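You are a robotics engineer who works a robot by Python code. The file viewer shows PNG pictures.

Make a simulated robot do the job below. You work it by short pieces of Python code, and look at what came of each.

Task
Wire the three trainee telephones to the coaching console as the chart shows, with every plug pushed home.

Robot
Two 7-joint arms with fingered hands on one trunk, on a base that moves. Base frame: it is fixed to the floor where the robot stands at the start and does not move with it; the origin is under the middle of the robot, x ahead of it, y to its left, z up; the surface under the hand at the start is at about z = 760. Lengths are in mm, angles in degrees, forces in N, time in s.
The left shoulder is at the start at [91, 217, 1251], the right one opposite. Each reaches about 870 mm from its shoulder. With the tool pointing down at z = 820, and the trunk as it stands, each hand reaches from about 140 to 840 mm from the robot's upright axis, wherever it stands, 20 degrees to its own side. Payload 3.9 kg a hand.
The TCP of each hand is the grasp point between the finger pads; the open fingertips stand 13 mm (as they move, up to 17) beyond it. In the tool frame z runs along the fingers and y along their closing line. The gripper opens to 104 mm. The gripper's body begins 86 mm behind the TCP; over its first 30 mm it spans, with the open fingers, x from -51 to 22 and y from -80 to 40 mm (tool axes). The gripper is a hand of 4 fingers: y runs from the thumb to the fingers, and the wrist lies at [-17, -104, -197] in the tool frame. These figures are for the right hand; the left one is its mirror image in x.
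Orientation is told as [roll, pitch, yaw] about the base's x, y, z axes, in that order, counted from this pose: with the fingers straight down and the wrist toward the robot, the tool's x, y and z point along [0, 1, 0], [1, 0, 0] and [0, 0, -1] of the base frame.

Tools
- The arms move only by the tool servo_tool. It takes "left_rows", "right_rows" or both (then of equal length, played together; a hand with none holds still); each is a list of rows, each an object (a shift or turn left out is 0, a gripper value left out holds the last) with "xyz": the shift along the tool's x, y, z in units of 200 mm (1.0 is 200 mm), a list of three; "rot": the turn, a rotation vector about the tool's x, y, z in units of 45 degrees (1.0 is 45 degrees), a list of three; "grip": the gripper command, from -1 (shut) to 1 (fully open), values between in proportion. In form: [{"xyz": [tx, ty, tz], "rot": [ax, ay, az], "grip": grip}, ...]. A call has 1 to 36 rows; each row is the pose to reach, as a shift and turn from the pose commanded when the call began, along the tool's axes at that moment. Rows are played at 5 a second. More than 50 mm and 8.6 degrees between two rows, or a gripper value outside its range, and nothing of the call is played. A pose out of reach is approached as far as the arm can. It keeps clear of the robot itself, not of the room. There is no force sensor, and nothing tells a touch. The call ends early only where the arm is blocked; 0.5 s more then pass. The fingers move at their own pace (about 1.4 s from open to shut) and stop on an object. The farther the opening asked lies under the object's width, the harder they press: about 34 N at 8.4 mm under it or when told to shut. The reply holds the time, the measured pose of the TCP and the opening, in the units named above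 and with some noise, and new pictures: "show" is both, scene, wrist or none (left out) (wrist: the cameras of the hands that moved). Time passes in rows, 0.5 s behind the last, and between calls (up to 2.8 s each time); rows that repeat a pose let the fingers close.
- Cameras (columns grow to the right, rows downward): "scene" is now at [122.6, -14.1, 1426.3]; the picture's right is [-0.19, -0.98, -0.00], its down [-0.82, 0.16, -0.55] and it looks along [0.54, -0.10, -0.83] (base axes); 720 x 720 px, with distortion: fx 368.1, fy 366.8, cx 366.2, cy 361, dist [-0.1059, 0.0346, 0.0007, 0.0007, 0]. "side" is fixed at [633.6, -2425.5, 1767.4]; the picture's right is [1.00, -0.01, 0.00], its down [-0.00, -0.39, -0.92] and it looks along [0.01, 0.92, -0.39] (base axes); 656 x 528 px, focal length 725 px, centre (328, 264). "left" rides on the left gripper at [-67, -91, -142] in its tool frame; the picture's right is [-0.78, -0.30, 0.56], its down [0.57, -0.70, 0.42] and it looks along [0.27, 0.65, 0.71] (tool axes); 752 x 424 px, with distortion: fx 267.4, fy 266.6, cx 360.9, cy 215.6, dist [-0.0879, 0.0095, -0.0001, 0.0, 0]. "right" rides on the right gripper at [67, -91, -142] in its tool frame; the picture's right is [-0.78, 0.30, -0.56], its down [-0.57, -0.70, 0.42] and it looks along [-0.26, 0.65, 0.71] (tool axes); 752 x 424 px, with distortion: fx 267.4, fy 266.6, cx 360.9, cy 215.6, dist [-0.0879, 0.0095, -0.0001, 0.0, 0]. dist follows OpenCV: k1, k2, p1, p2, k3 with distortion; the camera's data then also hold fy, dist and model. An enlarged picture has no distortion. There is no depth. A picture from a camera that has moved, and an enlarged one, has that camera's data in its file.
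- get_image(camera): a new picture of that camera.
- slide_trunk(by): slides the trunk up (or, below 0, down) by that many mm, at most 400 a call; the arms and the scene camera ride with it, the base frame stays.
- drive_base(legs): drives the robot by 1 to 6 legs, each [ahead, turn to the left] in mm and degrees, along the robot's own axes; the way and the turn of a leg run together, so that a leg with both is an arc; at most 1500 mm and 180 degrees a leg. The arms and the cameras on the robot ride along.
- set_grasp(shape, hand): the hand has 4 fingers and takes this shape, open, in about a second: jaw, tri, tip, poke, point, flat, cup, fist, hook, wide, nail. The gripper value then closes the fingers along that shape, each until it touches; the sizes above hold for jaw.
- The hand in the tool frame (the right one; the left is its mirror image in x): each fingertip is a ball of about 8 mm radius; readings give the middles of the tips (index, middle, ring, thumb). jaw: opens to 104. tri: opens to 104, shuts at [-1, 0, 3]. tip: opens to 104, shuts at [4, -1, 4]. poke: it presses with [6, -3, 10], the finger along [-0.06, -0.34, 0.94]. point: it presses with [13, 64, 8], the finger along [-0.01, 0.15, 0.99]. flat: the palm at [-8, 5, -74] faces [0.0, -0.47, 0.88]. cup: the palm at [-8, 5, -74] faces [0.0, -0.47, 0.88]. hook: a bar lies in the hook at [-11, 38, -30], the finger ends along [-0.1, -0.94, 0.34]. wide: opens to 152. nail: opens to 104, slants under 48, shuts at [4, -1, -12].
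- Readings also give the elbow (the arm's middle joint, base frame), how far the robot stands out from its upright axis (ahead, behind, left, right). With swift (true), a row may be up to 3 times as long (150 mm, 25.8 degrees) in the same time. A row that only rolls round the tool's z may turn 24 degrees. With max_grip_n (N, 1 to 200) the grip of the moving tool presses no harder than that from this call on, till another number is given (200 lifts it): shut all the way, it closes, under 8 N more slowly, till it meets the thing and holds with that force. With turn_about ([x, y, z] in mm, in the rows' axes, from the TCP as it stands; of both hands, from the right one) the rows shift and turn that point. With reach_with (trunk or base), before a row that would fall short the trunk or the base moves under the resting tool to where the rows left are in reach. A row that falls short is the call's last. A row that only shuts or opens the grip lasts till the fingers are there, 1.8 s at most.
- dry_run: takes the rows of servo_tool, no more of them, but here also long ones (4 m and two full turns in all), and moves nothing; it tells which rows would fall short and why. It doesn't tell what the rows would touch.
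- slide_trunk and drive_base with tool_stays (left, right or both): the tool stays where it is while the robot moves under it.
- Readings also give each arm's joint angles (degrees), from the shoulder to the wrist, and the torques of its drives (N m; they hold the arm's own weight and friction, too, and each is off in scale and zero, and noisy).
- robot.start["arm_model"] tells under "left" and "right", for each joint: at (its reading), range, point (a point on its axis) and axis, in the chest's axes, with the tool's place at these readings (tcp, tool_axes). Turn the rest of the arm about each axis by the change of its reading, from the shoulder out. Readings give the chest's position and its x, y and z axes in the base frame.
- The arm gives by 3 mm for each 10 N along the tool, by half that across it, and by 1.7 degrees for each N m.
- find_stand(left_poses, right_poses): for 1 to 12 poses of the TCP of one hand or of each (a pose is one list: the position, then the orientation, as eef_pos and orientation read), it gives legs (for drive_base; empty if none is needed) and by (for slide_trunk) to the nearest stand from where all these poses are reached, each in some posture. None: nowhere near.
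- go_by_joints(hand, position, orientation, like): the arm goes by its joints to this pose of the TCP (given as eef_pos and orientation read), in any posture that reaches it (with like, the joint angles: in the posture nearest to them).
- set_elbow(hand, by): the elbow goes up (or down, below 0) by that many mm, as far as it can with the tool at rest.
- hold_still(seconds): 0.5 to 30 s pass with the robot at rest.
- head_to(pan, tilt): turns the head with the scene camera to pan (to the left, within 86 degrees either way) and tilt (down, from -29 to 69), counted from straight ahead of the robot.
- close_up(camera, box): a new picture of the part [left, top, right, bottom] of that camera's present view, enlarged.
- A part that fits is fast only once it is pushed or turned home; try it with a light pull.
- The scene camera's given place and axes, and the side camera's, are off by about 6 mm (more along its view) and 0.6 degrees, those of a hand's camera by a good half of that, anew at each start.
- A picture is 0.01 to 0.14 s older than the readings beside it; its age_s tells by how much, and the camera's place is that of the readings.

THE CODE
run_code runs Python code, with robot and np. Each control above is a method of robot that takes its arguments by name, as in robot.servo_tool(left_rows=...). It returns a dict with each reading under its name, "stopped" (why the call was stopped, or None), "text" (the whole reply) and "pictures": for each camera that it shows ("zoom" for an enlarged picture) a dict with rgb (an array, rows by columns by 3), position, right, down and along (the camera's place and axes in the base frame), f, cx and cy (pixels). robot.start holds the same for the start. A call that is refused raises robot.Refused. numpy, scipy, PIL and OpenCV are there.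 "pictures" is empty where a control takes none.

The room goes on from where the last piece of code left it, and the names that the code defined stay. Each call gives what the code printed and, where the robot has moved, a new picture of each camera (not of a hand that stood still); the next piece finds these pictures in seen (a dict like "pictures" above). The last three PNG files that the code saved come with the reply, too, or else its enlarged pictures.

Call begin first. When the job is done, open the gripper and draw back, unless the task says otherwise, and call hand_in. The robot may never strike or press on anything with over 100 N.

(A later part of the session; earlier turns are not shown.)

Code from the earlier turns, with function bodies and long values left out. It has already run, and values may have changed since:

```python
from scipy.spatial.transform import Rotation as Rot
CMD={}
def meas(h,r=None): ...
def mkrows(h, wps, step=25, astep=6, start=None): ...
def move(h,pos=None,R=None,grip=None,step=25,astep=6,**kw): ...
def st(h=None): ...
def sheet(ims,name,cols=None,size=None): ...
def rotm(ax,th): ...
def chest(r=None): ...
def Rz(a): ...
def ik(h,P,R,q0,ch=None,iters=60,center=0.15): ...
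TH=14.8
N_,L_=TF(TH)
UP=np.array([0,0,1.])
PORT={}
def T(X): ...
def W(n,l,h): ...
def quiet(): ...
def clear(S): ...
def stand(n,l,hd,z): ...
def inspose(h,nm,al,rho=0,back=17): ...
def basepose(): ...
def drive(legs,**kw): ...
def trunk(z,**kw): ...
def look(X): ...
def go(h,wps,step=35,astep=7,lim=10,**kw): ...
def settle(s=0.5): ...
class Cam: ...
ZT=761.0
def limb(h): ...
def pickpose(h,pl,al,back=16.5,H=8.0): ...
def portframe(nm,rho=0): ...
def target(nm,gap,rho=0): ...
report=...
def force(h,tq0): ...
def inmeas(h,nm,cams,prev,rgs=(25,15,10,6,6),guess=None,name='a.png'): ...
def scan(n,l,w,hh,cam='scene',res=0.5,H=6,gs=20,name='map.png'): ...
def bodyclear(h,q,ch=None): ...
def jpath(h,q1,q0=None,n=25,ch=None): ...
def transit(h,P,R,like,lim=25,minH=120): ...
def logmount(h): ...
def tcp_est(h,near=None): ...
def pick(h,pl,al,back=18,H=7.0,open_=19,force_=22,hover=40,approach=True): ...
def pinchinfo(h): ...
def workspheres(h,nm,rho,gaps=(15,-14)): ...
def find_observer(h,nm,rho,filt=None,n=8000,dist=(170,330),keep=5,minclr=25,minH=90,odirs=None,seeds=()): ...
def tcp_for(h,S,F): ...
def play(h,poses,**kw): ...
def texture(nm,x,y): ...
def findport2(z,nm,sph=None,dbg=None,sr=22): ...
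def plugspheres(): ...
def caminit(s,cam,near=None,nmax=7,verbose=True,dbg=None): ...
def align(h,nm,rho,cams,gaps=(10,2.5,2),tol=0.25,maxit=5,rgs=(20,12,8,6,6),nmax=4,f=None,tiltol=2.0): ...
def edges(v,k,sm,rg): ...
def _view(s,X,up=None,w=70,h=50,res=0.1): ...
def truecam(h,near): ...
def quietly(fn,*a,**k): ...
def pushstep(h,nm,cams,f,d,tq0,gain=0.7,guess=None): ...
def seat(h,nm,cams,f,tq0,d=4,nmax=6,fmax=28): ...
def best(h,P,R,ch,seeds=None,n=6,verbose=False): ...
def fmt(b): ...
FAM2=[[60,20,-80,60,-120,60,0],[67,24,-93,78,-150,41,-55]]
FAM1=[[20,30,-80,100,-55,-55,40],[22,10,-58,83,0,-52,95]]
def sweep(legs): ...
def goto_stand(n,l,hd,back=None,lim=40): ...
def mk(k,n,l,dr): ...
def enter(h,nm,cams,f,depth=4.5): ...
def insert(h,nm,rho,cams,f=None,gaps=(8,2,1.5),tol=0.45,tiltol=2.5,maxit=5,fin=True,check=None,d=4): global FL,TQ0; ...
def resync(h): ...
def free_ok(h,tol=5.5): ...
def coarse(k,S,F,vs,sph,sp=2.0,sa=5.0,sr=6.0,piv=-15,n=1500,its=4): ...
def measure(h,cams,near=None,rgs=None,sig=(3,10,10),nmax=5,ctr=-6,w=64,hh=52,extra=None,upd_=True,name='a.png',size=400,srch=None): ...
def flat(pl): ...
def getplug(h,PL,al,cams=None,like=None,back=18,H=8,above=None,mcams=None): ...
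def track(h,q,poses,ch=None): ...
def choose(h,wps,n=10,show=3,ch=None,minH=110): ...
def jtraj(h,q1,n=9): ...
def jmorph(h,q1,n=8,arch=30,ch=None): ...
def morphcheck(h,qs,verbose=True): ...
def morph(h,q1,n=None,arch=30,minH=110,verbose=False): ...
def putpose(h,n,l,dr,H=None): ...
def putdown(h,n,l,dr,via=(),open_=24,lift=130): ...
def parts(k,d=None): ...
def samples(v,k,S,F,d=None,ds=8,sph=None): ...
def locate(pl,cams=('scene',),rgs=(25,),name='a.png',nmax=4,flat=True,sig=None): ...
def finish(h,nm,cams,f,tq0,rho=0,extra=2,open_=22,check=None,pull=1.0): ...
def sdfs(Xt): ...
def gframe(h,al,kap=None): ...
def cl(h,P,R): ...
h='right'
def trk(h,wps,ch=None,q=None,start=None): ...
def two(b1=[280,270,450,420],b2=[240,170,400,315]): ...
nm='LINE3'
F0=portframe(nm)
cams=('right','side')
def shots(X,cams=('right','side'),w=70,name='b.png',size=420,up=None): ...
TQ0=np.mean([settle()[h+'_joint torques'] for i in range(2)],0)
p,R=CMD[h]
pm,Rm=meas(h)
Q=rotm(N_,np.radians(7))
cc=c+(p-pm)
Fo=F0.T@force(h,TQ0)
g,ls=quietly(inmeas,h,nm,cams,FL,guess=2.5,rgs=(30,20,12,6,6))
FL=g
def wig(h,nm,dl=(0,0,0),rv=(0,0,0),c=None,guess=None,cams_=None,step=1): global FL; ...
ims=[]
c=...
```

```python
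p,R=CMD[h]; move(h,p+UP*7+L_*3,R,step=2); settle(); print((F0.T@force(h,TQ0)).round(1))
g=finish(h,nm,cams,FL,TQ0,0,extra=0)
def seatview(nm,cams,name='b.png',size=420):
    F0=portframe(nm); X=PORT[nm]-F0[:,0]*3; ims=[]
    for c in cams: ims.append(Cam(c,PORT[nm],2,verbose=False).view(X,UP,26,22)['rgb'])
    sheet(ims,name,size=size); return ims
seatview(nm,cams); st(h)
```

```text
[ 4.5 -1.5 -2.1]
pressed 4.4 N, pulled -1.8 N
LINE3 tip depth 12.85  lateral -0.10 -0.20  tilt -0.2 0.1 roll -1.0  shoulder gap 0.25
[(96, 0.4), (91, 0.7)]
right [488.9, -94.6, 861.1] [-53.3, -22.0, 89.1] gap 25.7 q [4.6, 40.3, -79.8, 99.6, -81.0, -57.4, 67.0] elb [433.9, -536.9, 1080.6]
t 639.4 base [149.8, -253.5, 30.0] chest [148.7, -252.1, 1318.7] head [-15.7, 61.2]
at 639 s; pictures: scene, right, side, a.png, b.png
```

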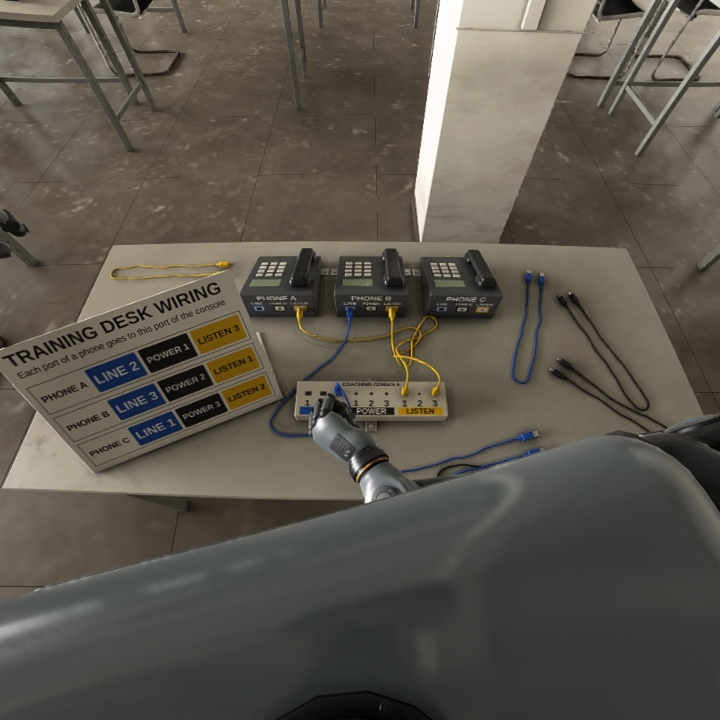

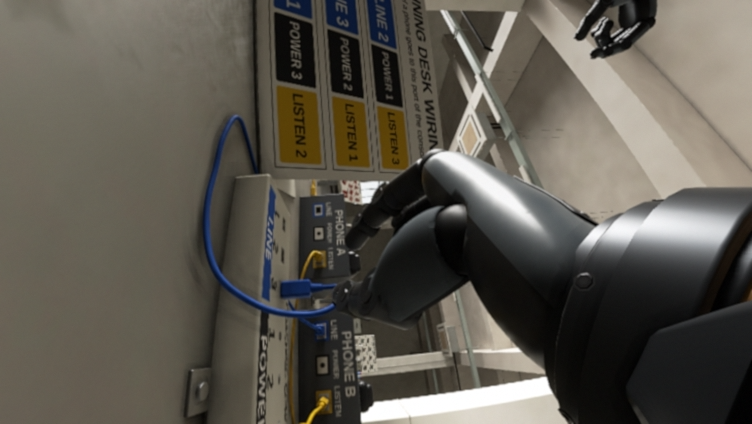

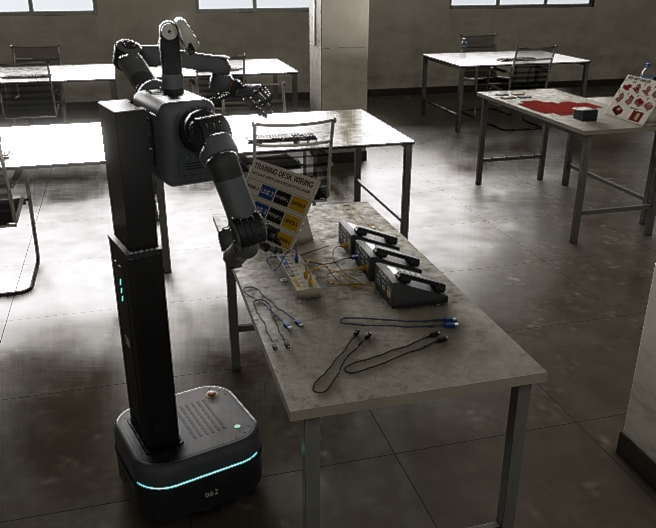

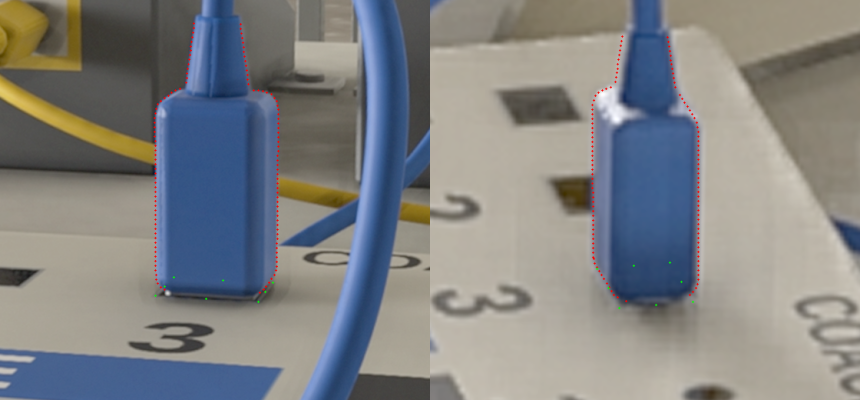

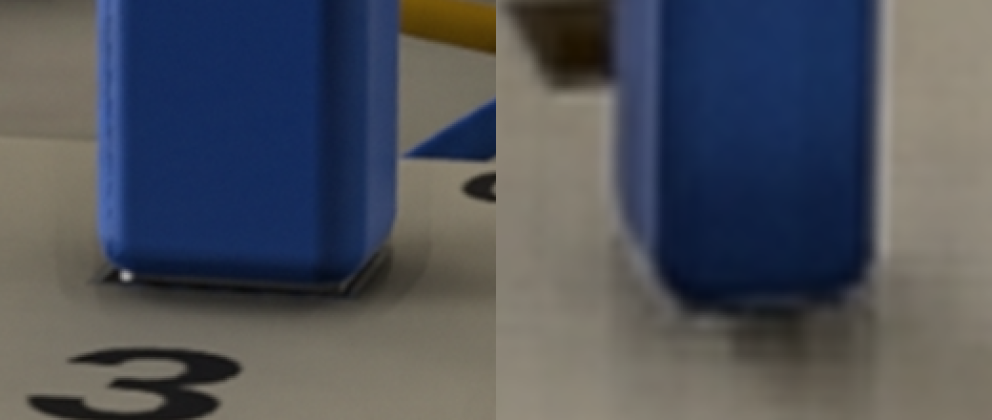

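```python
import time
p,R=CMD[h]
wp=[(p+UP*90+L_*10,R),(W(40,60,300),Rz(-30)@R)]
trk(h,wp); go(h,wp); settle()
wp=[(W(200,100,380),Rz(-50)@R)]; trk(h,wp)
look(W(50,-450,0)); im=scan(120,-450,660,720,res=0.8,gs=50)
```

```text
[-58.  78. 191.] q [  3.  44. -77. 117. -72. -58.  50.] m 27 clr 105 body 12 other 301
[ 40.  60. 300.] q [  8.  23. -62. 119. -58. -84.  27.] m 23 clr 189 body 15 other 233
[200. 100. 380.] q [ 36.   2. -42.  85. -50. -91.  23.] m 24 clr 155 body 41 other 161
at 643 s; pictures: scene, right, side, map.png
```

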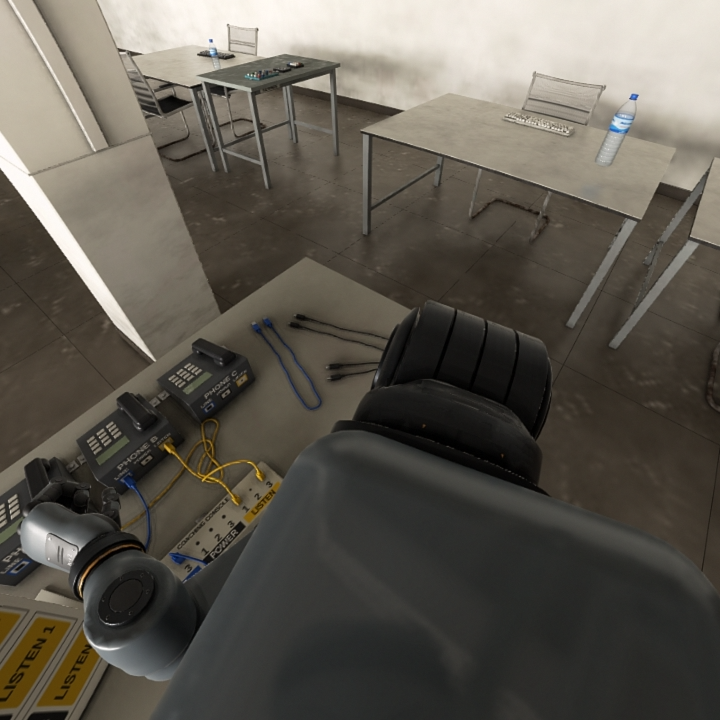

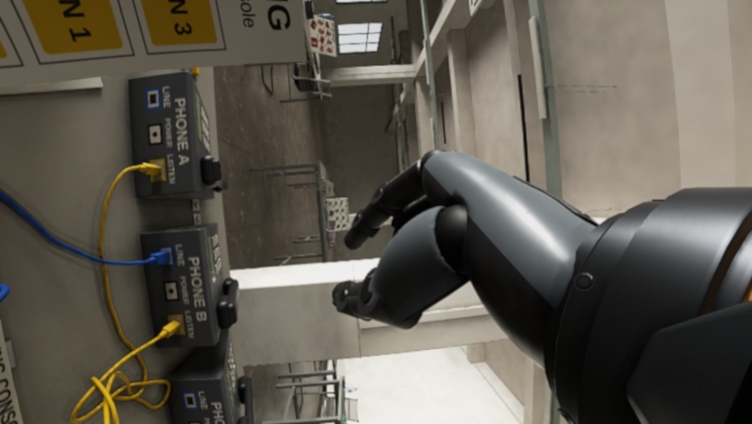

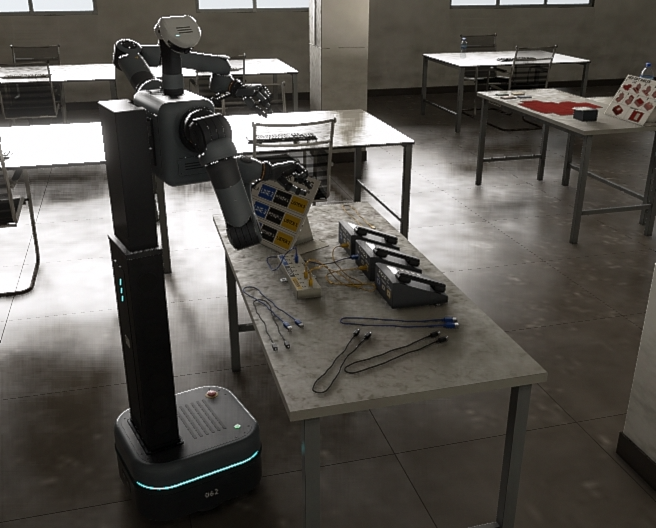

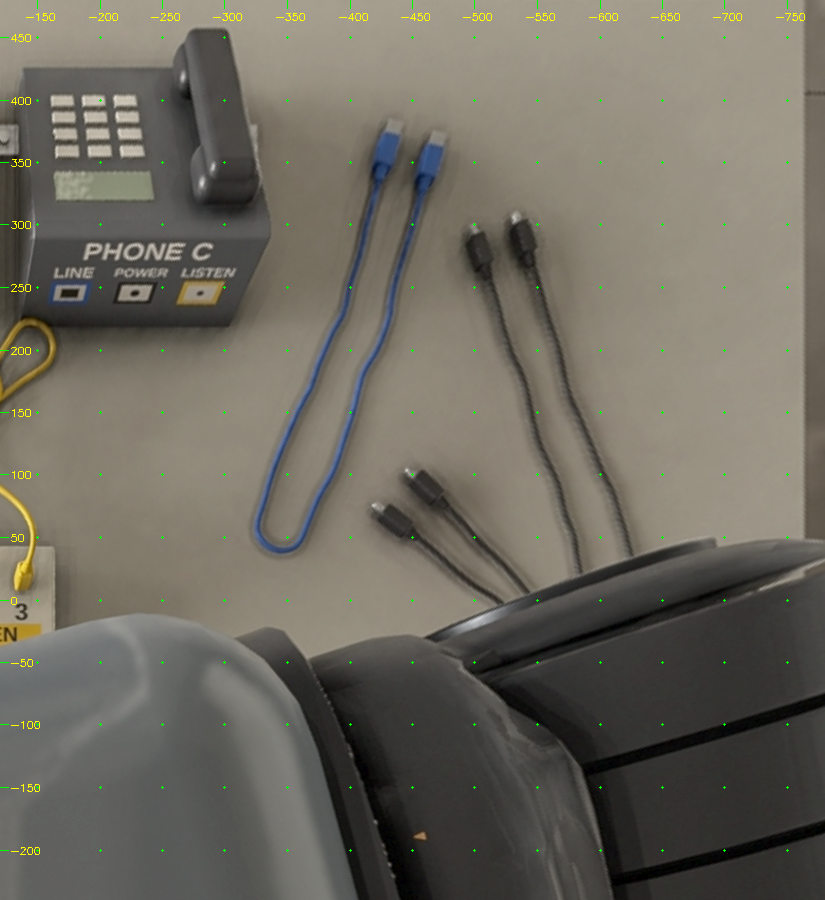

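```python
def evalpath(h,wps,seeds,ch,verbose=False):
    P,R=wps[0][:2]; poses=mkrows(h,wps[1:],50,15,start=(P,R)); out=[]
    for q0 in seeds:
        q,err,_,_=ik(h,P,R,np.array(q0,float),ch)
        if err>3: continue
        qe,m,c,bc=track(h,q,[(P,R)]+poses,ch); out.append((min(m,c/2,bc/2+5),q,qe,m,c,bc))
    if not out: return (-99,None,None,0,0,0)
    return max(out,key=lambda o:o[0])
def standsearch(h,wps,seeds,Ns,Ls,HDs,Zs,keep=6):
    res=[]
    for n in Ns:
      for l in Ls:
        for hd in HDs:
          for z in Zs:
            res.append((evalpath(h,wps,seeds,stand(n,l,hd,z)),(n,l,hd,z)))
    res.sort(key=lambda r:-r[0][0])
    for o,s in res[:keep]: print(s,'sc %.0f'%o[0],None if o[1] is None else (o[1].round().tolist(),o[2].round().tolist()),'m %.0f clr %.0f body %.0f'%o[3:6])
    return res
K1a=mk('POWER',70,-425,52); K1b=mk('POWER',98,-452,47)
Pp,Rp=pickpose(h,K1a,58,18,7); Pi,Ri=inspose(h,'CPOWER',58,35)
wps=[(Pp+UP*150,Rp),(Pp,Rp),(Pp+UP*100,Rp),(Pi-N_*70+UP*60,Ri),(Pi-N_*30,Ri),(Pi+N_*8,Ri)]
t0=time.time()
res=standsearch(h,wps,FAM2,(-430,-400),(0,-100,-200,-300),(0,15),(1240,1320),10); print(time.time()-t0)
Pp2,Rp2=pickpose(h,K1b,56,18,7); Pi2,Ri2=inspose(h,'POWER3',56,0)
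wps2=[(Pp2+UP*150,Rp2),(Pp2,Rp2),(Pp2+UP*200,Rp2),(Pi2+UP*150+N_*50,Ri2),(Pi2+UP*30,Ri2),(Pi2-UP*10,Ri2)]
res2=standsearch(h,wps2,FAM1+[[-33,42,-15,106,-2,-28,102]],(-430,-400),(0,-100,-200,-300),(0,15),(1320,1380),10)
quiet()
```

```text
(-430, 0, 0, 1240) sc 7 ([45.0, 110.0, -79.0, 109.0, -119.0, 20.0, -73.0], [54.0, 54.0, -74.0, 71.0, -110.0, 53.0, -24.0]) m 7 clr 106 body 240
(-430, 0, 0, 1320) sc 4 ([26.0, 98.0, -64.0, 102.0, -137.0, 21.0, -60.0], [40.0, 41.0, -56.0, 57.0, -124.0, 52.0, -33.0]) m 4 clr 109 body 200
(-430, -300, 0, 1240) sc 3 ([78.0, 70.0, -96.0, 127.0, -142.0, 69.0, -23.0], [65.0, 10.0, -73.0, 44.0, -123.0, 64.0, -5.0]) m 3 clr 101 body 155
(-430, -100, 0, 1240) sc 1 ([47.0, 104.0, -73.0, 122.0, -137.0, 38.0, -51.0], [52.0, 41.0, -66.0, 70.0, -122.0, 62.0, -15.0]) m 1 clr 103 body 211
(-400, -300, 0, 1240) sc -3 ([79.0, 71.0, -98.0, 132.0, -145.0, 72.0, -19.0], [64.0, 14.0, -74.0, 55.0, -125.0, 66.0, 1.0]) m -3 clr 100 body 125
(-400, 0, 0, 1320) sc -9 ([18.0, 101.0, -58.0, 107.0, -145.0, 21.0, -51.0], [33.0, 43.0, -49.0, 67.0, -130.0, 56.0, -30.0]) m -9 clr 108 body 201
(-400, 0, 0, 1240) sc -14 ([43.0, 114.0, -80.0, 114.0, -125.0, 18.0, -67.0], [51.0, 58.0, -72.0, 79.0, -114.0, 54.0, -19.0]) m -14 clr 104 body 243
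(-430, -200, 0, 1240) sc -16 ([58.0, 90.0, -80.0, 128.0, -143.0, 57.0, -39.0], [57.0, 27.0, -66.0, 62.0, -127.0, 66.0, -9.0]) m -16 clr 102 body 178
(-430, -300, 0, 1320) sc -23 ([73.0, 61.0, -103.0, 118.0, -153.0, 66.0, -15.0], [62.0, -6.0, -71.0, 14.0, -122.0, 50.0, -18.0]) m -23 clr 104 body 122
(-400, -100, 0, 1240) sc -31 ([44.0, 108.0, -73.0, 128.0, -141.0, 38.0, -47.0], [48.0, 44.0, -64.0, 78.0, -126.0, 65.0, -11.0]) m -31 clr 102 body 194
12.686617374420166
(-430, 0, 0, 1380) sc 35 ([-12.0, 57.0, -18.0, 95.0, 19.0, -34.0, 106.0], [10.0, 34.0, -69.0, 72.0, -118.0, -30.0, 101.0]) m 35 clr 74 body 125
(-400, 0, 0, 1380) sc 32 ([-19.0, 57.0, -15.0, 99.0, 17.0, -33.0, 107.0], [6.0, 35.0, -68.0, 75.0, -119.0, -31.0, 98.0]) m 32 clr 71 body 101
(-430, -100, 0, 1380) sc 30 ([-14.0, 32.0, -11.0, 104.0, 5.0, -49.0, 94.0], [14.0, 19.0, -73.0, 62.0, -106.0, -32.0, 87.0]) m 30 clr 61 body 86
(-400, -100, 0, 1380) sc 26 ([-19.0, 41.0, -15.0, 108.0, 3.0, -46.0, 105.0], [12.0, 21.0, -77.0, 65.0, -102.0, -35.0, 83.0]) m 26 clr 57 body 92
(-430, -100, 15, 1380) sc 25 ([-34.0, 39.0, -0.0, 109.0, 4.0, -42.0, 107.0], [1.0, 27.0, -61.0, 70.0, -106.0, -35.0, 84.0]) m 25 clr 58 body 103
(-430, 0, 0, 1320) sc 25 ([-16.0, 64.0, -12.0, 105.0, 25.0, -40.0, 106.0], [8.0, 41.0, -67.0, 87.0, -104.0, -26.0, 86.0]) m 25 clr 60 body 121
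(-400, -100, 15, 1380) sc 22 ([-39.0, 36.0, 1.0, 112.0, 3.0, -40.0, 106.0], [-6.0, 25.0, -56.0, 73.0, -114.0, -34.0, 84.0]) m 22 clr 58 body 79
(-430, -200, 15, 1380) sc 22 ([-29.0, 16.0, -3.0, 114.0, -10.0, -52.0, 97.0], [10.0, 12.0, -67.0, 57.0, -97.0, -39.0, 77.0]) m 22 clr 52 body 56
(-400, 0, 0, 1320) sc 21 ([-24.0, 64.0, -9.0, 109.0, 23.0, -38.0, 107.0], [3.0, 42.0, -66.0, 90.0, -106.0, -27.0, 84.0]) m 21 clr 58 body 93
(-430, -200, 0, 1320) sc 20 ([-12.0, 24.0, -17.0, 116.0, -6.0, -65.0, 97.0], [25.0, 10.0, -89.0, 65.0, -72.0, -42.0, 65.0]) m 20 clr 44 body 53
at 643 s; pictures: n.png
```

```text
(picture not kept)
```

```python
wps=[(Pp+UP*100,Rp),(Pp,Rp),(Pp+UP*60,Rp),(Pi-N_*70+UP*50,Ri),(Pi-N_*30,Ri),(Pi+N_*8,Ri)]
res=standsearch(h,wps,FAM2,(-490,-460,-430),(0,-80,-160,-240),(-15,0),(1200,1250,1300),8)
K2a=mk('POWER',293,-500,14)
Pq,Rq=pickpose(h,K2a,58,18,7)
wpsb=[(Pq+UP*100,Rq),(Pq,Rq),(Pq+UP*60,Rq),(W(130,-400,100),Rq),(Pi-N_*70+UP*50,Ri),(Pi-N_*30,Ri),(Pi+N_*8,Ri)]
res=standsearch(h,wpsb,FAM2,(-430,-400),(0,-100,-200,-300),(-15,0,15),(1200,1250),8)
quiet()
```

```text
(-490, 0, 0, 1200) sc 33 ([50.0, 99.0, -80.0, 97.0, -112.0, 23.0, -81.0], [59.0, 48.0, -71.0, 58.0, -105.0, 57.0, -33.0]) m 33 clr 109 body 231
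(-430, 0, -15, 1200) sc 31 ([58.0, 87.0, -81.0, 99.0, -118.0, 30.0, -82.0], [62.0, 33.0, -70.0, 58.0, -113.0, 61.0, -32.0]) m 31 clr 109 body 202
(-460, 0, -15, 1200) sc 31 ([61.0, 82.0, -83.0, 93.0, -115.0, 30.0, -85.0], [65.0, 27.0, -71.0, 46.0, -109.0, 60.0, -38.0]) m 31 clr 112 body 193
(-490, 0, 0, 1250) sc 27 ([44.0, 93.0, -78.0, 92.0, -121.0, 21.0, -74.0], [54.0, 42.0, -66.0, 49.0, -110.0, 54.0, -37.0]) m 27 clr 111 body 213
(-430, 0, -15, 1250) sc 26 ([52.0, 81.0, -79.0, 94.0, -125.0, 27.0, -78.0], [57.0, 27.0, -65.0, 50.0, -119.0, 58.0, -37.0]) m 26 clr 111 body 183
(-460, 0, 0, 1200) sc 25 ([47.0, 104.0, -79.0, 102.0, -117.0, 22.0, -76.0], [57.0, 53.0, -71.0, 68.0, -107.0, 58.0, -28.0]) m 25 clr 107 body 240
(-430, 0, -15, 1300) sc 24 ([45.0, 75.0, -74.0, 88.0, -131.0, 25.0, -77.0], [52.0, 19.0, -57.0, 39.0, -126.0, 54.0, -43.0]) m 24 clr 114 body 157
(-490, 0, 0, 1300) sc 23 ([35.0, 86.0, -71.0, 86.0, -129.0, 20.0, -71.0], [49.0, 33.0, -56.0, 38.0, -117.0, 51.0, -44.0]) m 23 clr 114 body 188
(-430, -200, 0, 1200) sc 34 ([80.0, 55.0, -98.0, 70.0, -120.0, 64.0, -29.0], [71.0, 32.0, -86.0, 66.0, -109.0, 61.0, -2.0]) m 34 clr 101 body 207
(-430, -100, 0, 1200) sc 33 ([74.0, 64.0, -93.0, 66.0, -120.0, 57.0, -40.0], [68.0, 47.0, -86.0, 74.0, -107.0, 57.0, -9.0]) m 33 clr 102 body 231
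(-400, -200, 0, 1250) sc 32 ([76.0, 54.0, -100.0, 73.0, -125.0, 62.0, -22.0], [66.0, 31.0, -87.0, 68.0, -115.0, 58.0, 2.0]) m 32 clr 100 body 200
(-430, 0, 15, 1200) sc 31 ([52.0, 91.0, -82.0, 67.0, -113.0, 44.0, -51.0], [52.0, 82.0, -82.0, 89.0, -101.0, 46.0, -16.0]) m 31 clr 103 body 263
(-400, -200, 0, 1200) sc 31 ([80.0, 59.0, -98.0, 79.0, -123.0, 66.0, -25.0], [70.0, 35.0, -85.0, 75.0, -113.0, 62.0, 3.0]) m 31 clr 100 body 212
(-400, -300, 0, 1250) sc 31 ([81.0, 41.0, -103.0, 70.0, -121.0, 68.0, -15.0], [70.0, 13.0, -87.0, 52.0, -114.0, 60.0, 4.0]) m 31 clr 100 body 169
(-400, -100, 0, 1200) sc 30 ([73.0, 69.0, -92.0, 75.0, -123.0, 59.0, -36.0], [66.0, 51.0, -85.0, 82.0, -111.0, 58.0, -4.0]) m 30 clr 101 body 232
(-430, -300, 0, 1200) sc 30 ([85.0, 42.0, -101.0, 67.0, -117.0, 70.0, -22.0], [75.0, 15.0, -86.0, 50.0, -108.0, 63.0, -1.0]) m 30 clr 101 body 178
at 643 s; pictures: n.png
```

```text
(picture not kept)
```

```python
print(sweep([[0,-25]]))
go(h,[(W(60,30,380),Rz(-20)@CMD[h][1])]); settle()
w=sweep([[0,-25]]); print(w)
if w[0]>40: drive([[0,-25]])
st('right'); st('left'); p,hd=basepose(); print(T(np.array([*p[:2],ZT])).round(),hd-TH)
look(W(100,-300,0)); quiet()
```

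```text
(np.float64(196.47962490861542), 'chart')
(np.float64(207.9919479417913), 'table')
stand [-424.    3.] -9.5 z 1318.2
right [630.9, -309.5, 1139.8] [-53.3, -22.0, 14.3] gap 25.4 q [15.8, 8.8, -53.8, 115.5, -62.3, -102.4, 16.4] elb [339.9, -476.2, 1043.0]
t 647.1 base [150.4, -249.0, 5.7] chest [151.5, -251.3, 1318.2] head [-67.9, 51.2]
left [616.2, 69.0, 1256.3] [20.2, -36.3, -66.6] gap 22.8 q [45.9, 122.9, -49.6, 116.5, -163.8, -42.8, -107.3] elb [163.7, 227.4, 1460.6]
t 647.1 base [150.4, -249.0, 5.7] chest [151.5, -251.3, 1318.2] head [-67.9, 51.2]
[-424.    3.    0.] -9.512901999490644
at 649 s; pictures: scene, right, left, side, n.png
```

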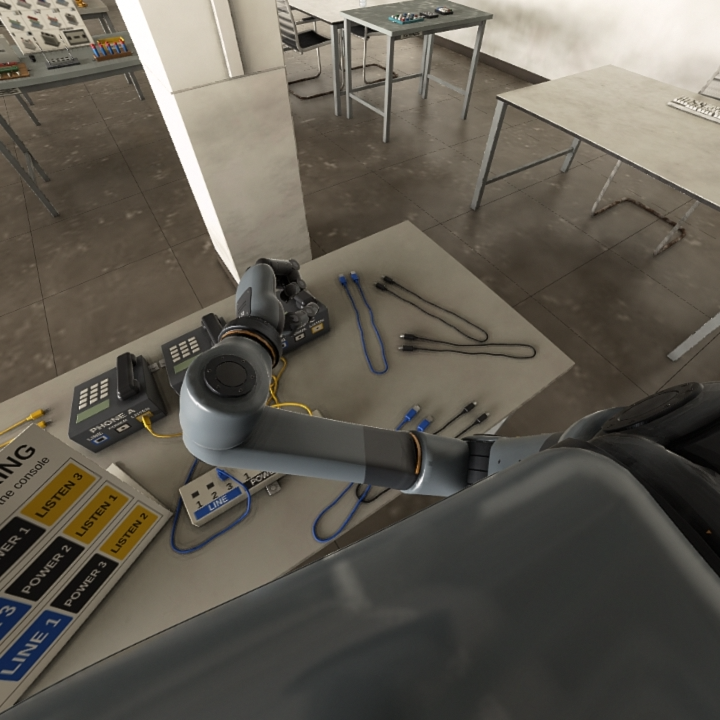

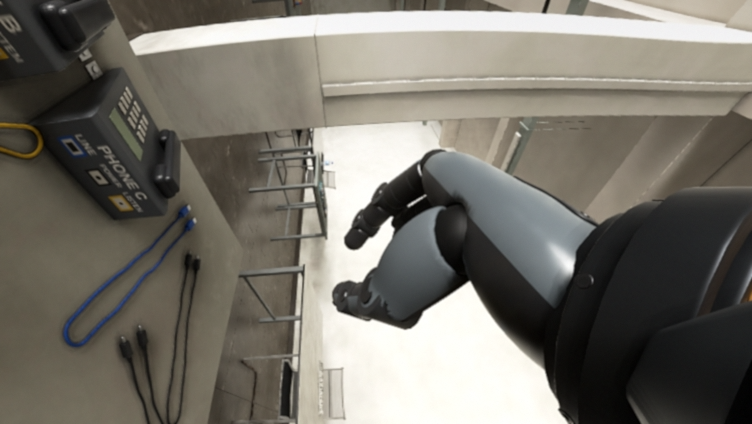

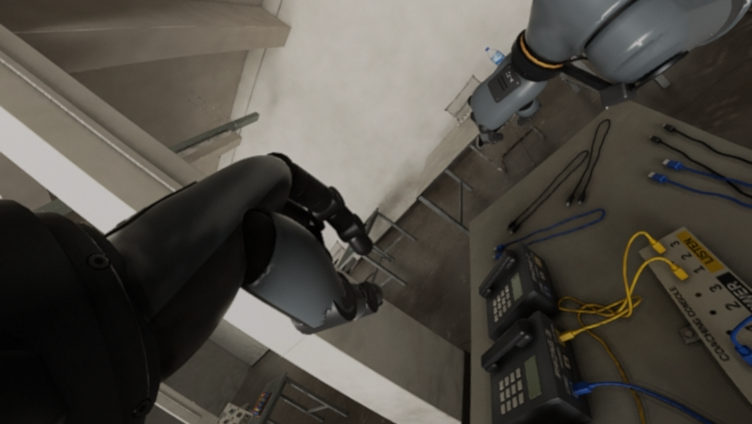

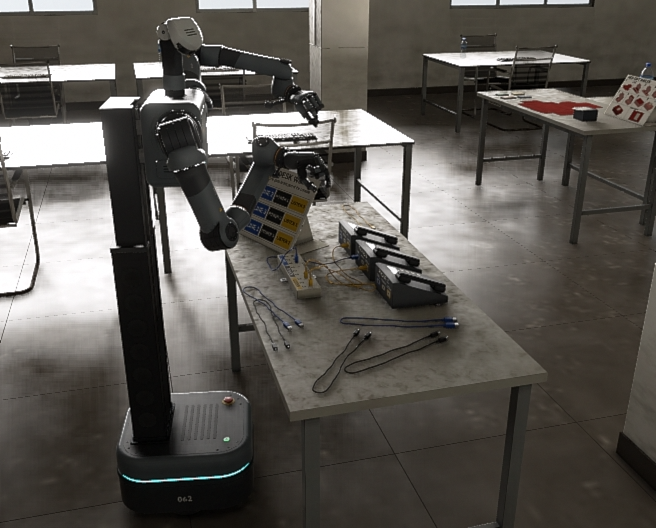

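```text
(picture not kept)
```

```python
c,C=chest(); ch=(c+UP*(1230-c[2]),C)
o=evalpath(h,[(Pp+UP*170,Rp)]+wps,FAM2,ch); print(o)
qt=o[1]
r=morph(h,qt)
CMD[h]=meas(h); st(h); quiet()
```

```text
(np.float64(21.939578916898), array([  56.35,  100.49,  -79.95,  106.07, -111.08,   28.16,  -85.48]), array([  56.52,   40.54,  -69.54,   63.3 , -114.01,   58.13,  -29.57]), np.float64(21.939578916898), np.float64(107.98035915738862), np.float64(213.1335465639164))
morph 6 env,other,body,H [210. 206.  44. 208.]
  posture differs [  42.8   46.6  -86.7  122.3  -47.2 -107.7   17.1] [  9.  31. -57. 119. -71. -81.  -1.]
right [647.3, -351.0, 1135.5] [-91.3, -7.5, 41.6] gap 25.4 q [42.8, 46.6, -86.7, 122.3, -47.2, -107.7, 17.1] elb [448.5, -615.3, 1172.1]
t 650.4 base [150.4, -249.0, 5.7] chest [148.2, -252.5, 1319.3] head [-25.0, 56.4]
at 650 s; pictures: scene, right, side, n.png
```

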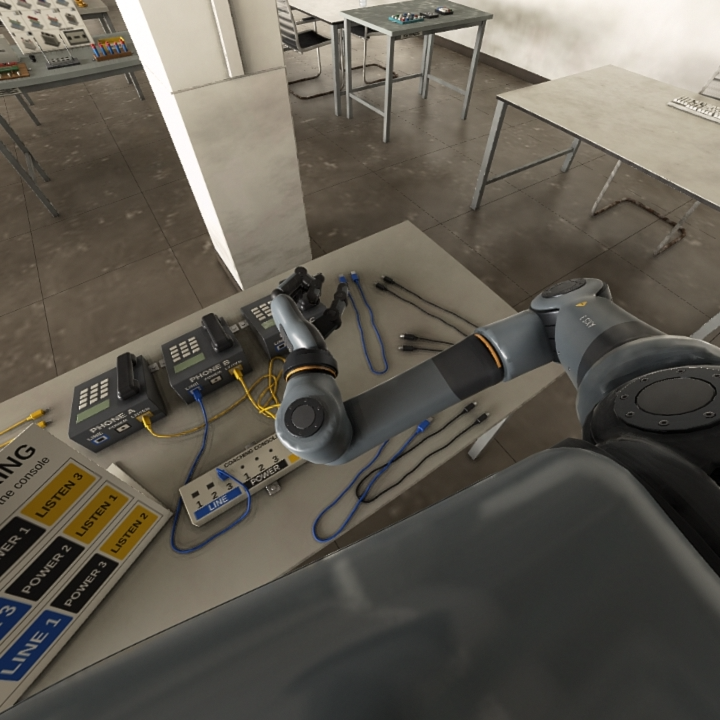

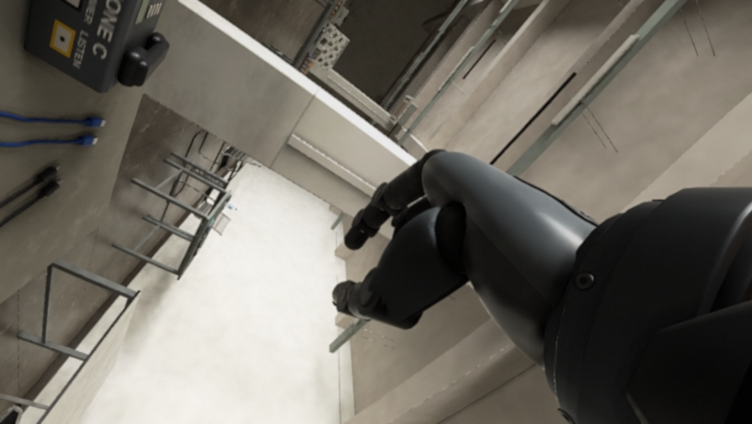

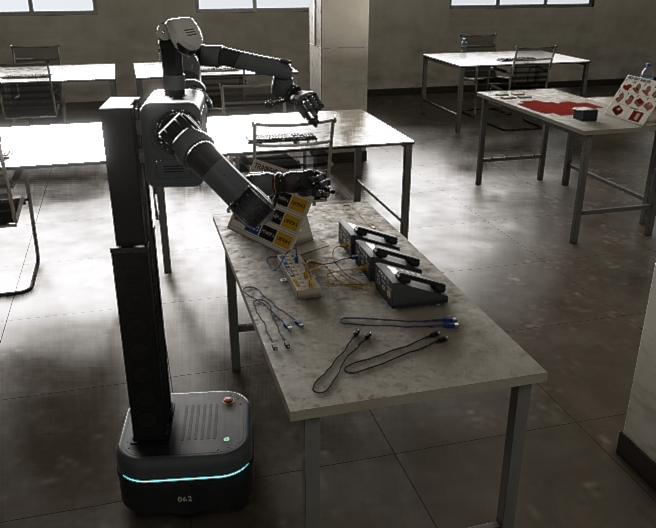

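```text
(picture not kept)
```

```python
for i in range(3):
    r=morph(h,qt)
    if r is not None: break
CMD[h]=meas(h); st(h); quiet()
```

```text
morph 6 env,other,body,H [223. 266.  99. 240.]
right [725.9, -562.2, 1028.2] [30.5, 9.5, -38.7] gap 25.4 q [52.1, 100.9, -75.4, 106.4, -110.8, 28.6, -86.0] elb [332.6, -738.1, 1381.7]
t 657.5 base [150.4, -249.0, 5.7] chest [148.0, -252.8, 1319.8] head [-25.0, 56.4]
at 658 s; pictures: scene, right, side, n.png
```

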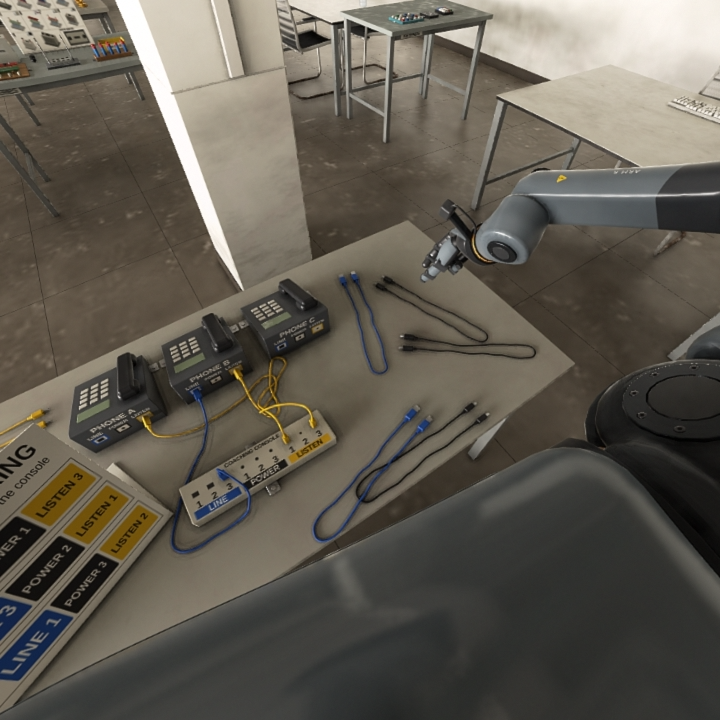

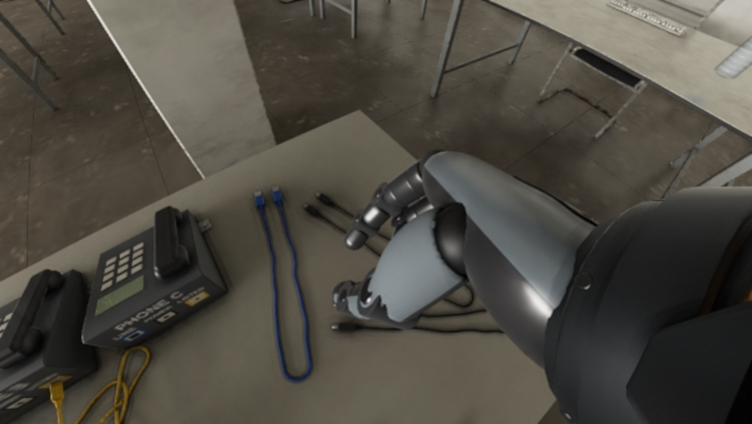

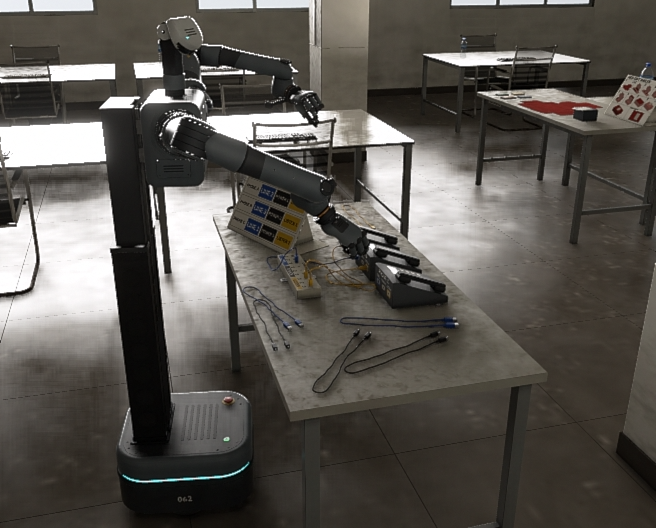

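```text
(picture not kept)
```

```python
S=limb('left'); S[:,2]-=85; print(clear(S)[:2])
trunk(1235); st(h)
go(h,[(Pp+UP*80,Rp)]); settle()
PL=locate(K1a,('right','scene'),rgs=(60,),flat=True,name='b.png')
PL=locate(PL,('right','scene'),rgs=(25,),flat=False,name='a.png')
```

```text
(np.float64(137.78729463046403), 'chart')
right [725.8, -563.4, 944.5] [30.8, 9.5, -38.7] gap 25.4 q [54.3, 101.0, -77.6, 106.5, -110.7, 28.5, -85.8] elb [336.3, -739.4, 1297.2]
t 659.1 base [150.4, -249.0, 5.7] chest [149.0, -252.6, 1234.0] head [-25.0, 56.4]
plug at [  70.1 -425.     5.9] dir 51.8 pitch -0.6 roll -0.6 [(35, 0.4), (130, 0.4)]
plug at [  69.6 -425.1    6.4] dir 47.5 pitch -5.7 roll -4.2 [(35, 0.5), (135, 0.4)]
at 661 s; pictures: scene, right, left, side, b.png, a.png
```

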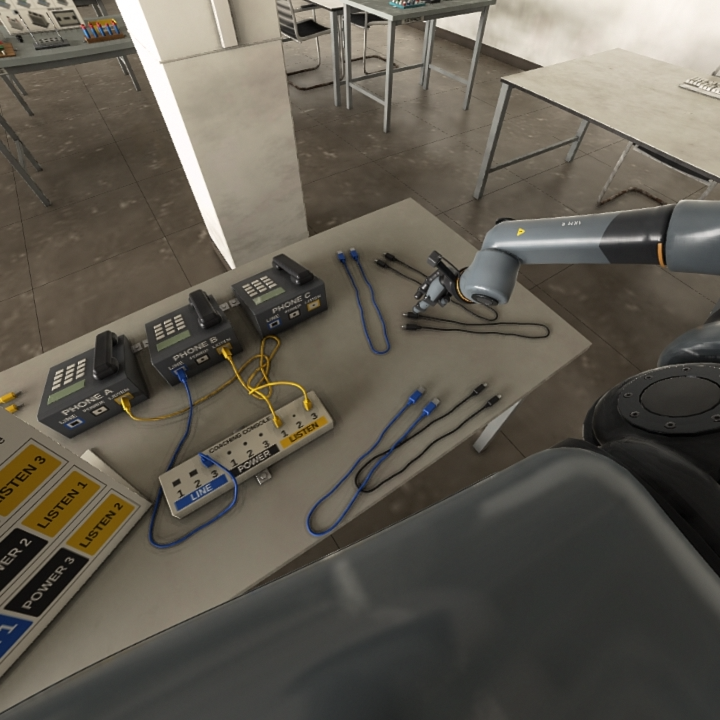

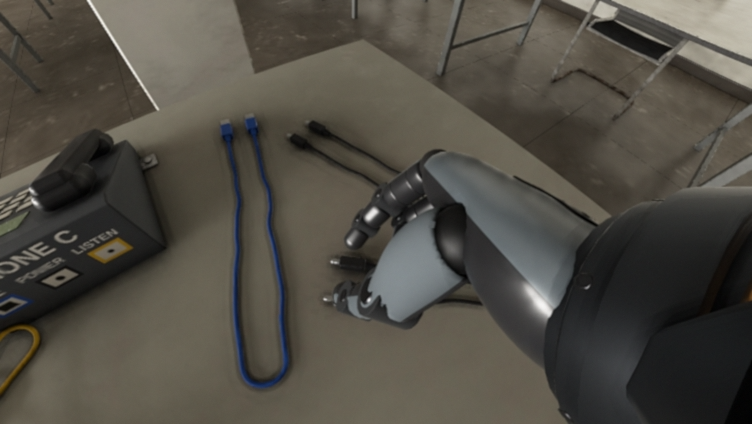

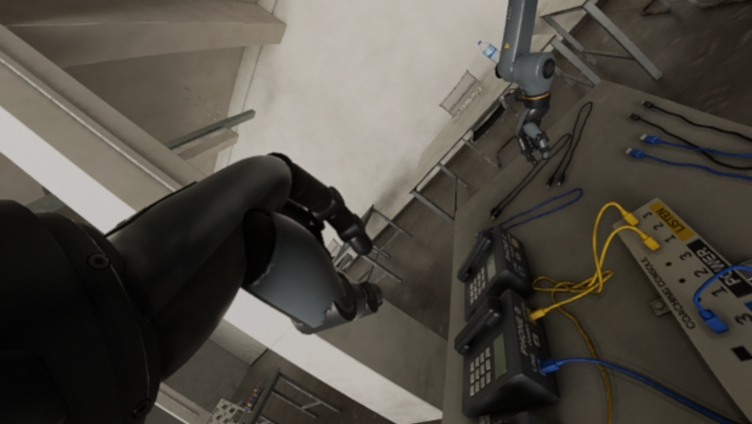

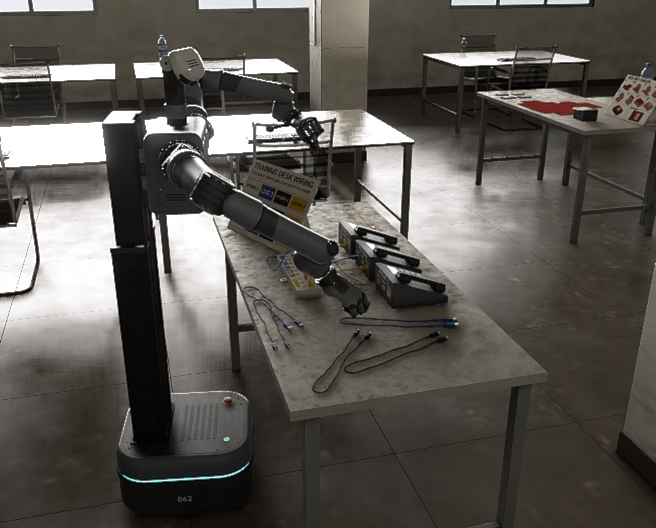

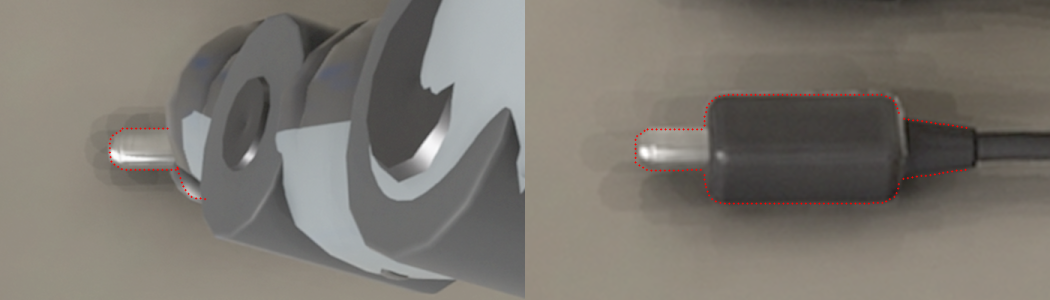

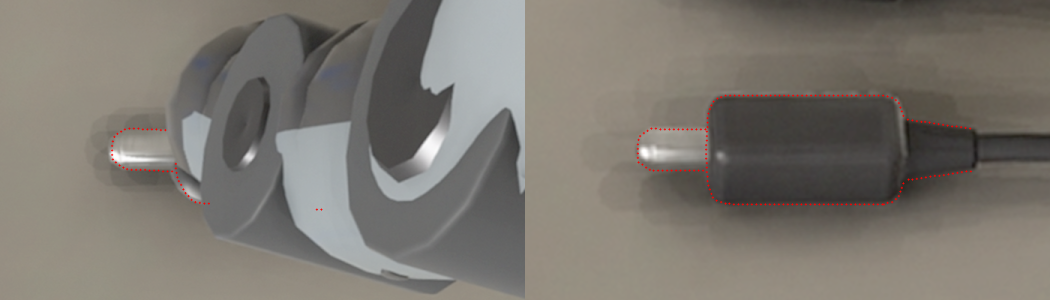

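```python
PL=locate(K1a,('right','scene'),rgs=(25,),flat=True,name=None)
if pick(h,PL,58,back=18,H=7):
    f=measure(h,('right','scene','side'),rgs=(30,),nmax=3,name='a.png',size=330); pinchinfo(h)
```

```text
plug at [  70.1 -425.     5.9] dir 51.8 pitch -0.6 roll -0.4 [(35, 0.5), (130, 0.4)]
tcp error [ 0.6  0.4 -0.3]
at table: off [ 0.2 -0.3  3.7] [[7.7, 15.6, 3.8], [-0.1, -17.1, 2.9]]
closed: off [0.9 2.4 4.6] [[8.0, 9.1, 4.8], [-2.3, -10.3, 3.2]] 5.1
lifted [[7.7, 10.5, 3.6], [0.3, -11.9, 3.2]] 5.7
right located on ['CLISTEN'] [ 0.  -0.1  0. ] maxres 0.0
scene located on ['CLISTEN', 'CPOWER', 'CLINE'] [ 0.   0.2 -0.1] maxres 0.04
side located on ['CLISTEN', 'CPOWER', 'CLINE'] [-0.1  0.  -0. ] maxres 0.04
shift in plug axes [-0.79 -3.13  1.71] turn [2.4 2.7 0.5] [(86, 0.6), (60, 0.5), (4, 0.2)]
pinch in plug frame [-17.1   4.1  -2.7] alpha 58.0 u [0.32 0.94 0.07]
at 671 s; pictures: scene, right, side, a.png
```

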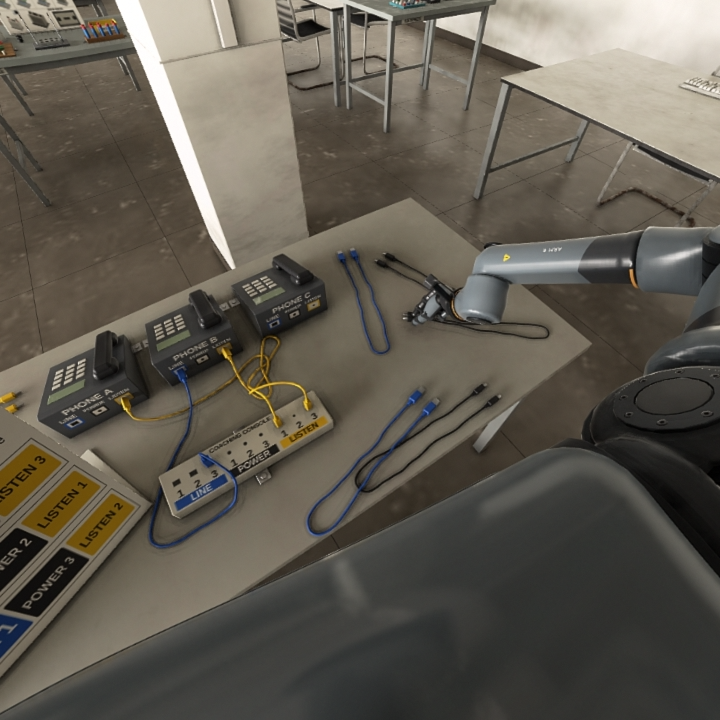

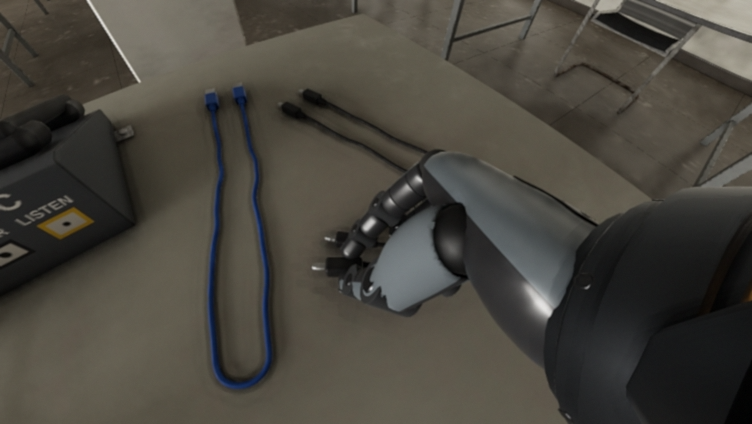

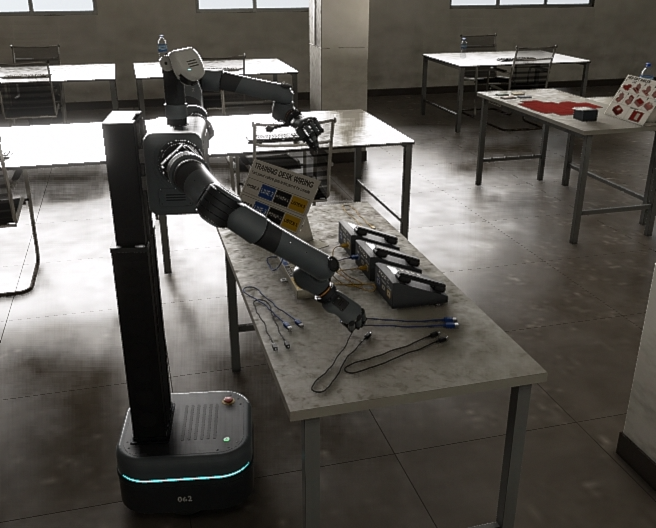

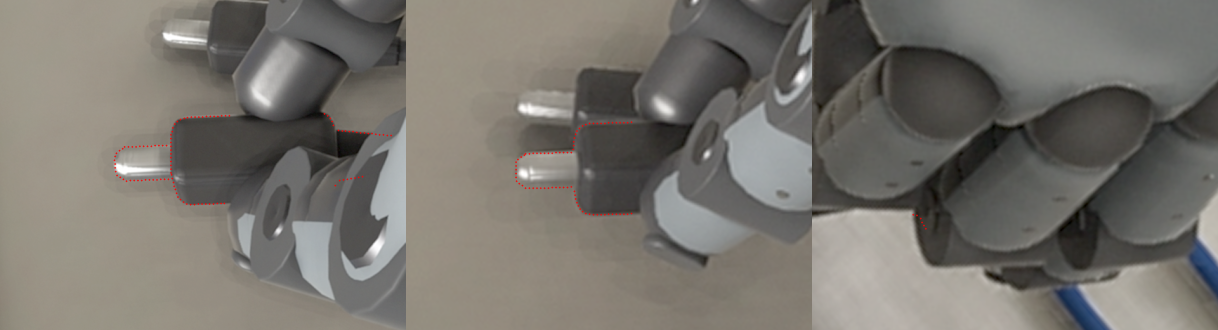

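```python
nm='CPOWER'; rho=35; resync(h)
Pt,Rtg=tcp_for(h,*target(nm,20,rho)); p,R=CMD[h]
print(cl(h,*tcp_for(h,*target(nm,-9,rho))))
wp=[(p+UP*60,R),(Pt-N_*50+UP*45,Rtg),(Pt-N_*15,Rtg),(Pt,Rtg)]
trk(h,wp); r=go(h,wp,step=20); settle(); st(h)
cams=('right','side')
f=measure(h,cams,near=PORT[nm],ctr=0,nmax=4,rgs=(40,),sig=(3,10,10),size=400); report(f,nm); pinchinfo(h)
```

```text
{'table': 26, 'C': 13}
[  57. -444.   97.] q [  47.   90.  -77.   99. -127.   25.  -74.] m 32 clr 189 body 289 other 312
[ 118. -221.   88.] q [  52.   55.  -66.   91. -118.   67.  -15.] m 36 clr 191 body 243 other 312
[ 153. -221.   43.] q [  52.   47.  -67.   77. -119.   62.  -21.] m 45 clr 140 body 224 other 312
[ 168. -221.   43.] q [  53.   45.  -67.   73. -118.   62.  -23.] m 46 clr 131 body 220 other 312
right [779.7, -317.5, 804.9] [17.1, 42.4, -99.4] gap 4.1 q [53.9, 45.6, -68.5, 74.2, -117.0, 61.6, -21.9] elb [490.4, -595.8, 1128.8]
t 675.6 base [150.4, -249.0, 5.7] chest [149.3, -251.8, 1230.8] head [-25.0, 56.4]
right located on ['CPOWER', 'CLISTEN', 'CLINE'] [-1.1 -0.   0.1] maxres 0.07
side located on ['CPOWER', 'CLISTEN', 'CLINE', 'POWER2', 'POWER1', 'LINE1'] [-0.3  0.1  0.6] maxres 0.11
shift in plug axes [-0.58 -0.04 -2.93] turn [-0.5  2.5  1.1] [(80, 0.5), (64, 0.2)]
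CPOWER tip depth -20.59  lateral 2.16 -2.55  tilt 2.4 -1.3 roll 37.5  shoulder gap 29.78
pinch in plug frame [-16.1   3.5   0.1] alpha 59.3 u [0.36 0.93 0.08]
at 676 s; pictures: scene, right, side, a.png
```

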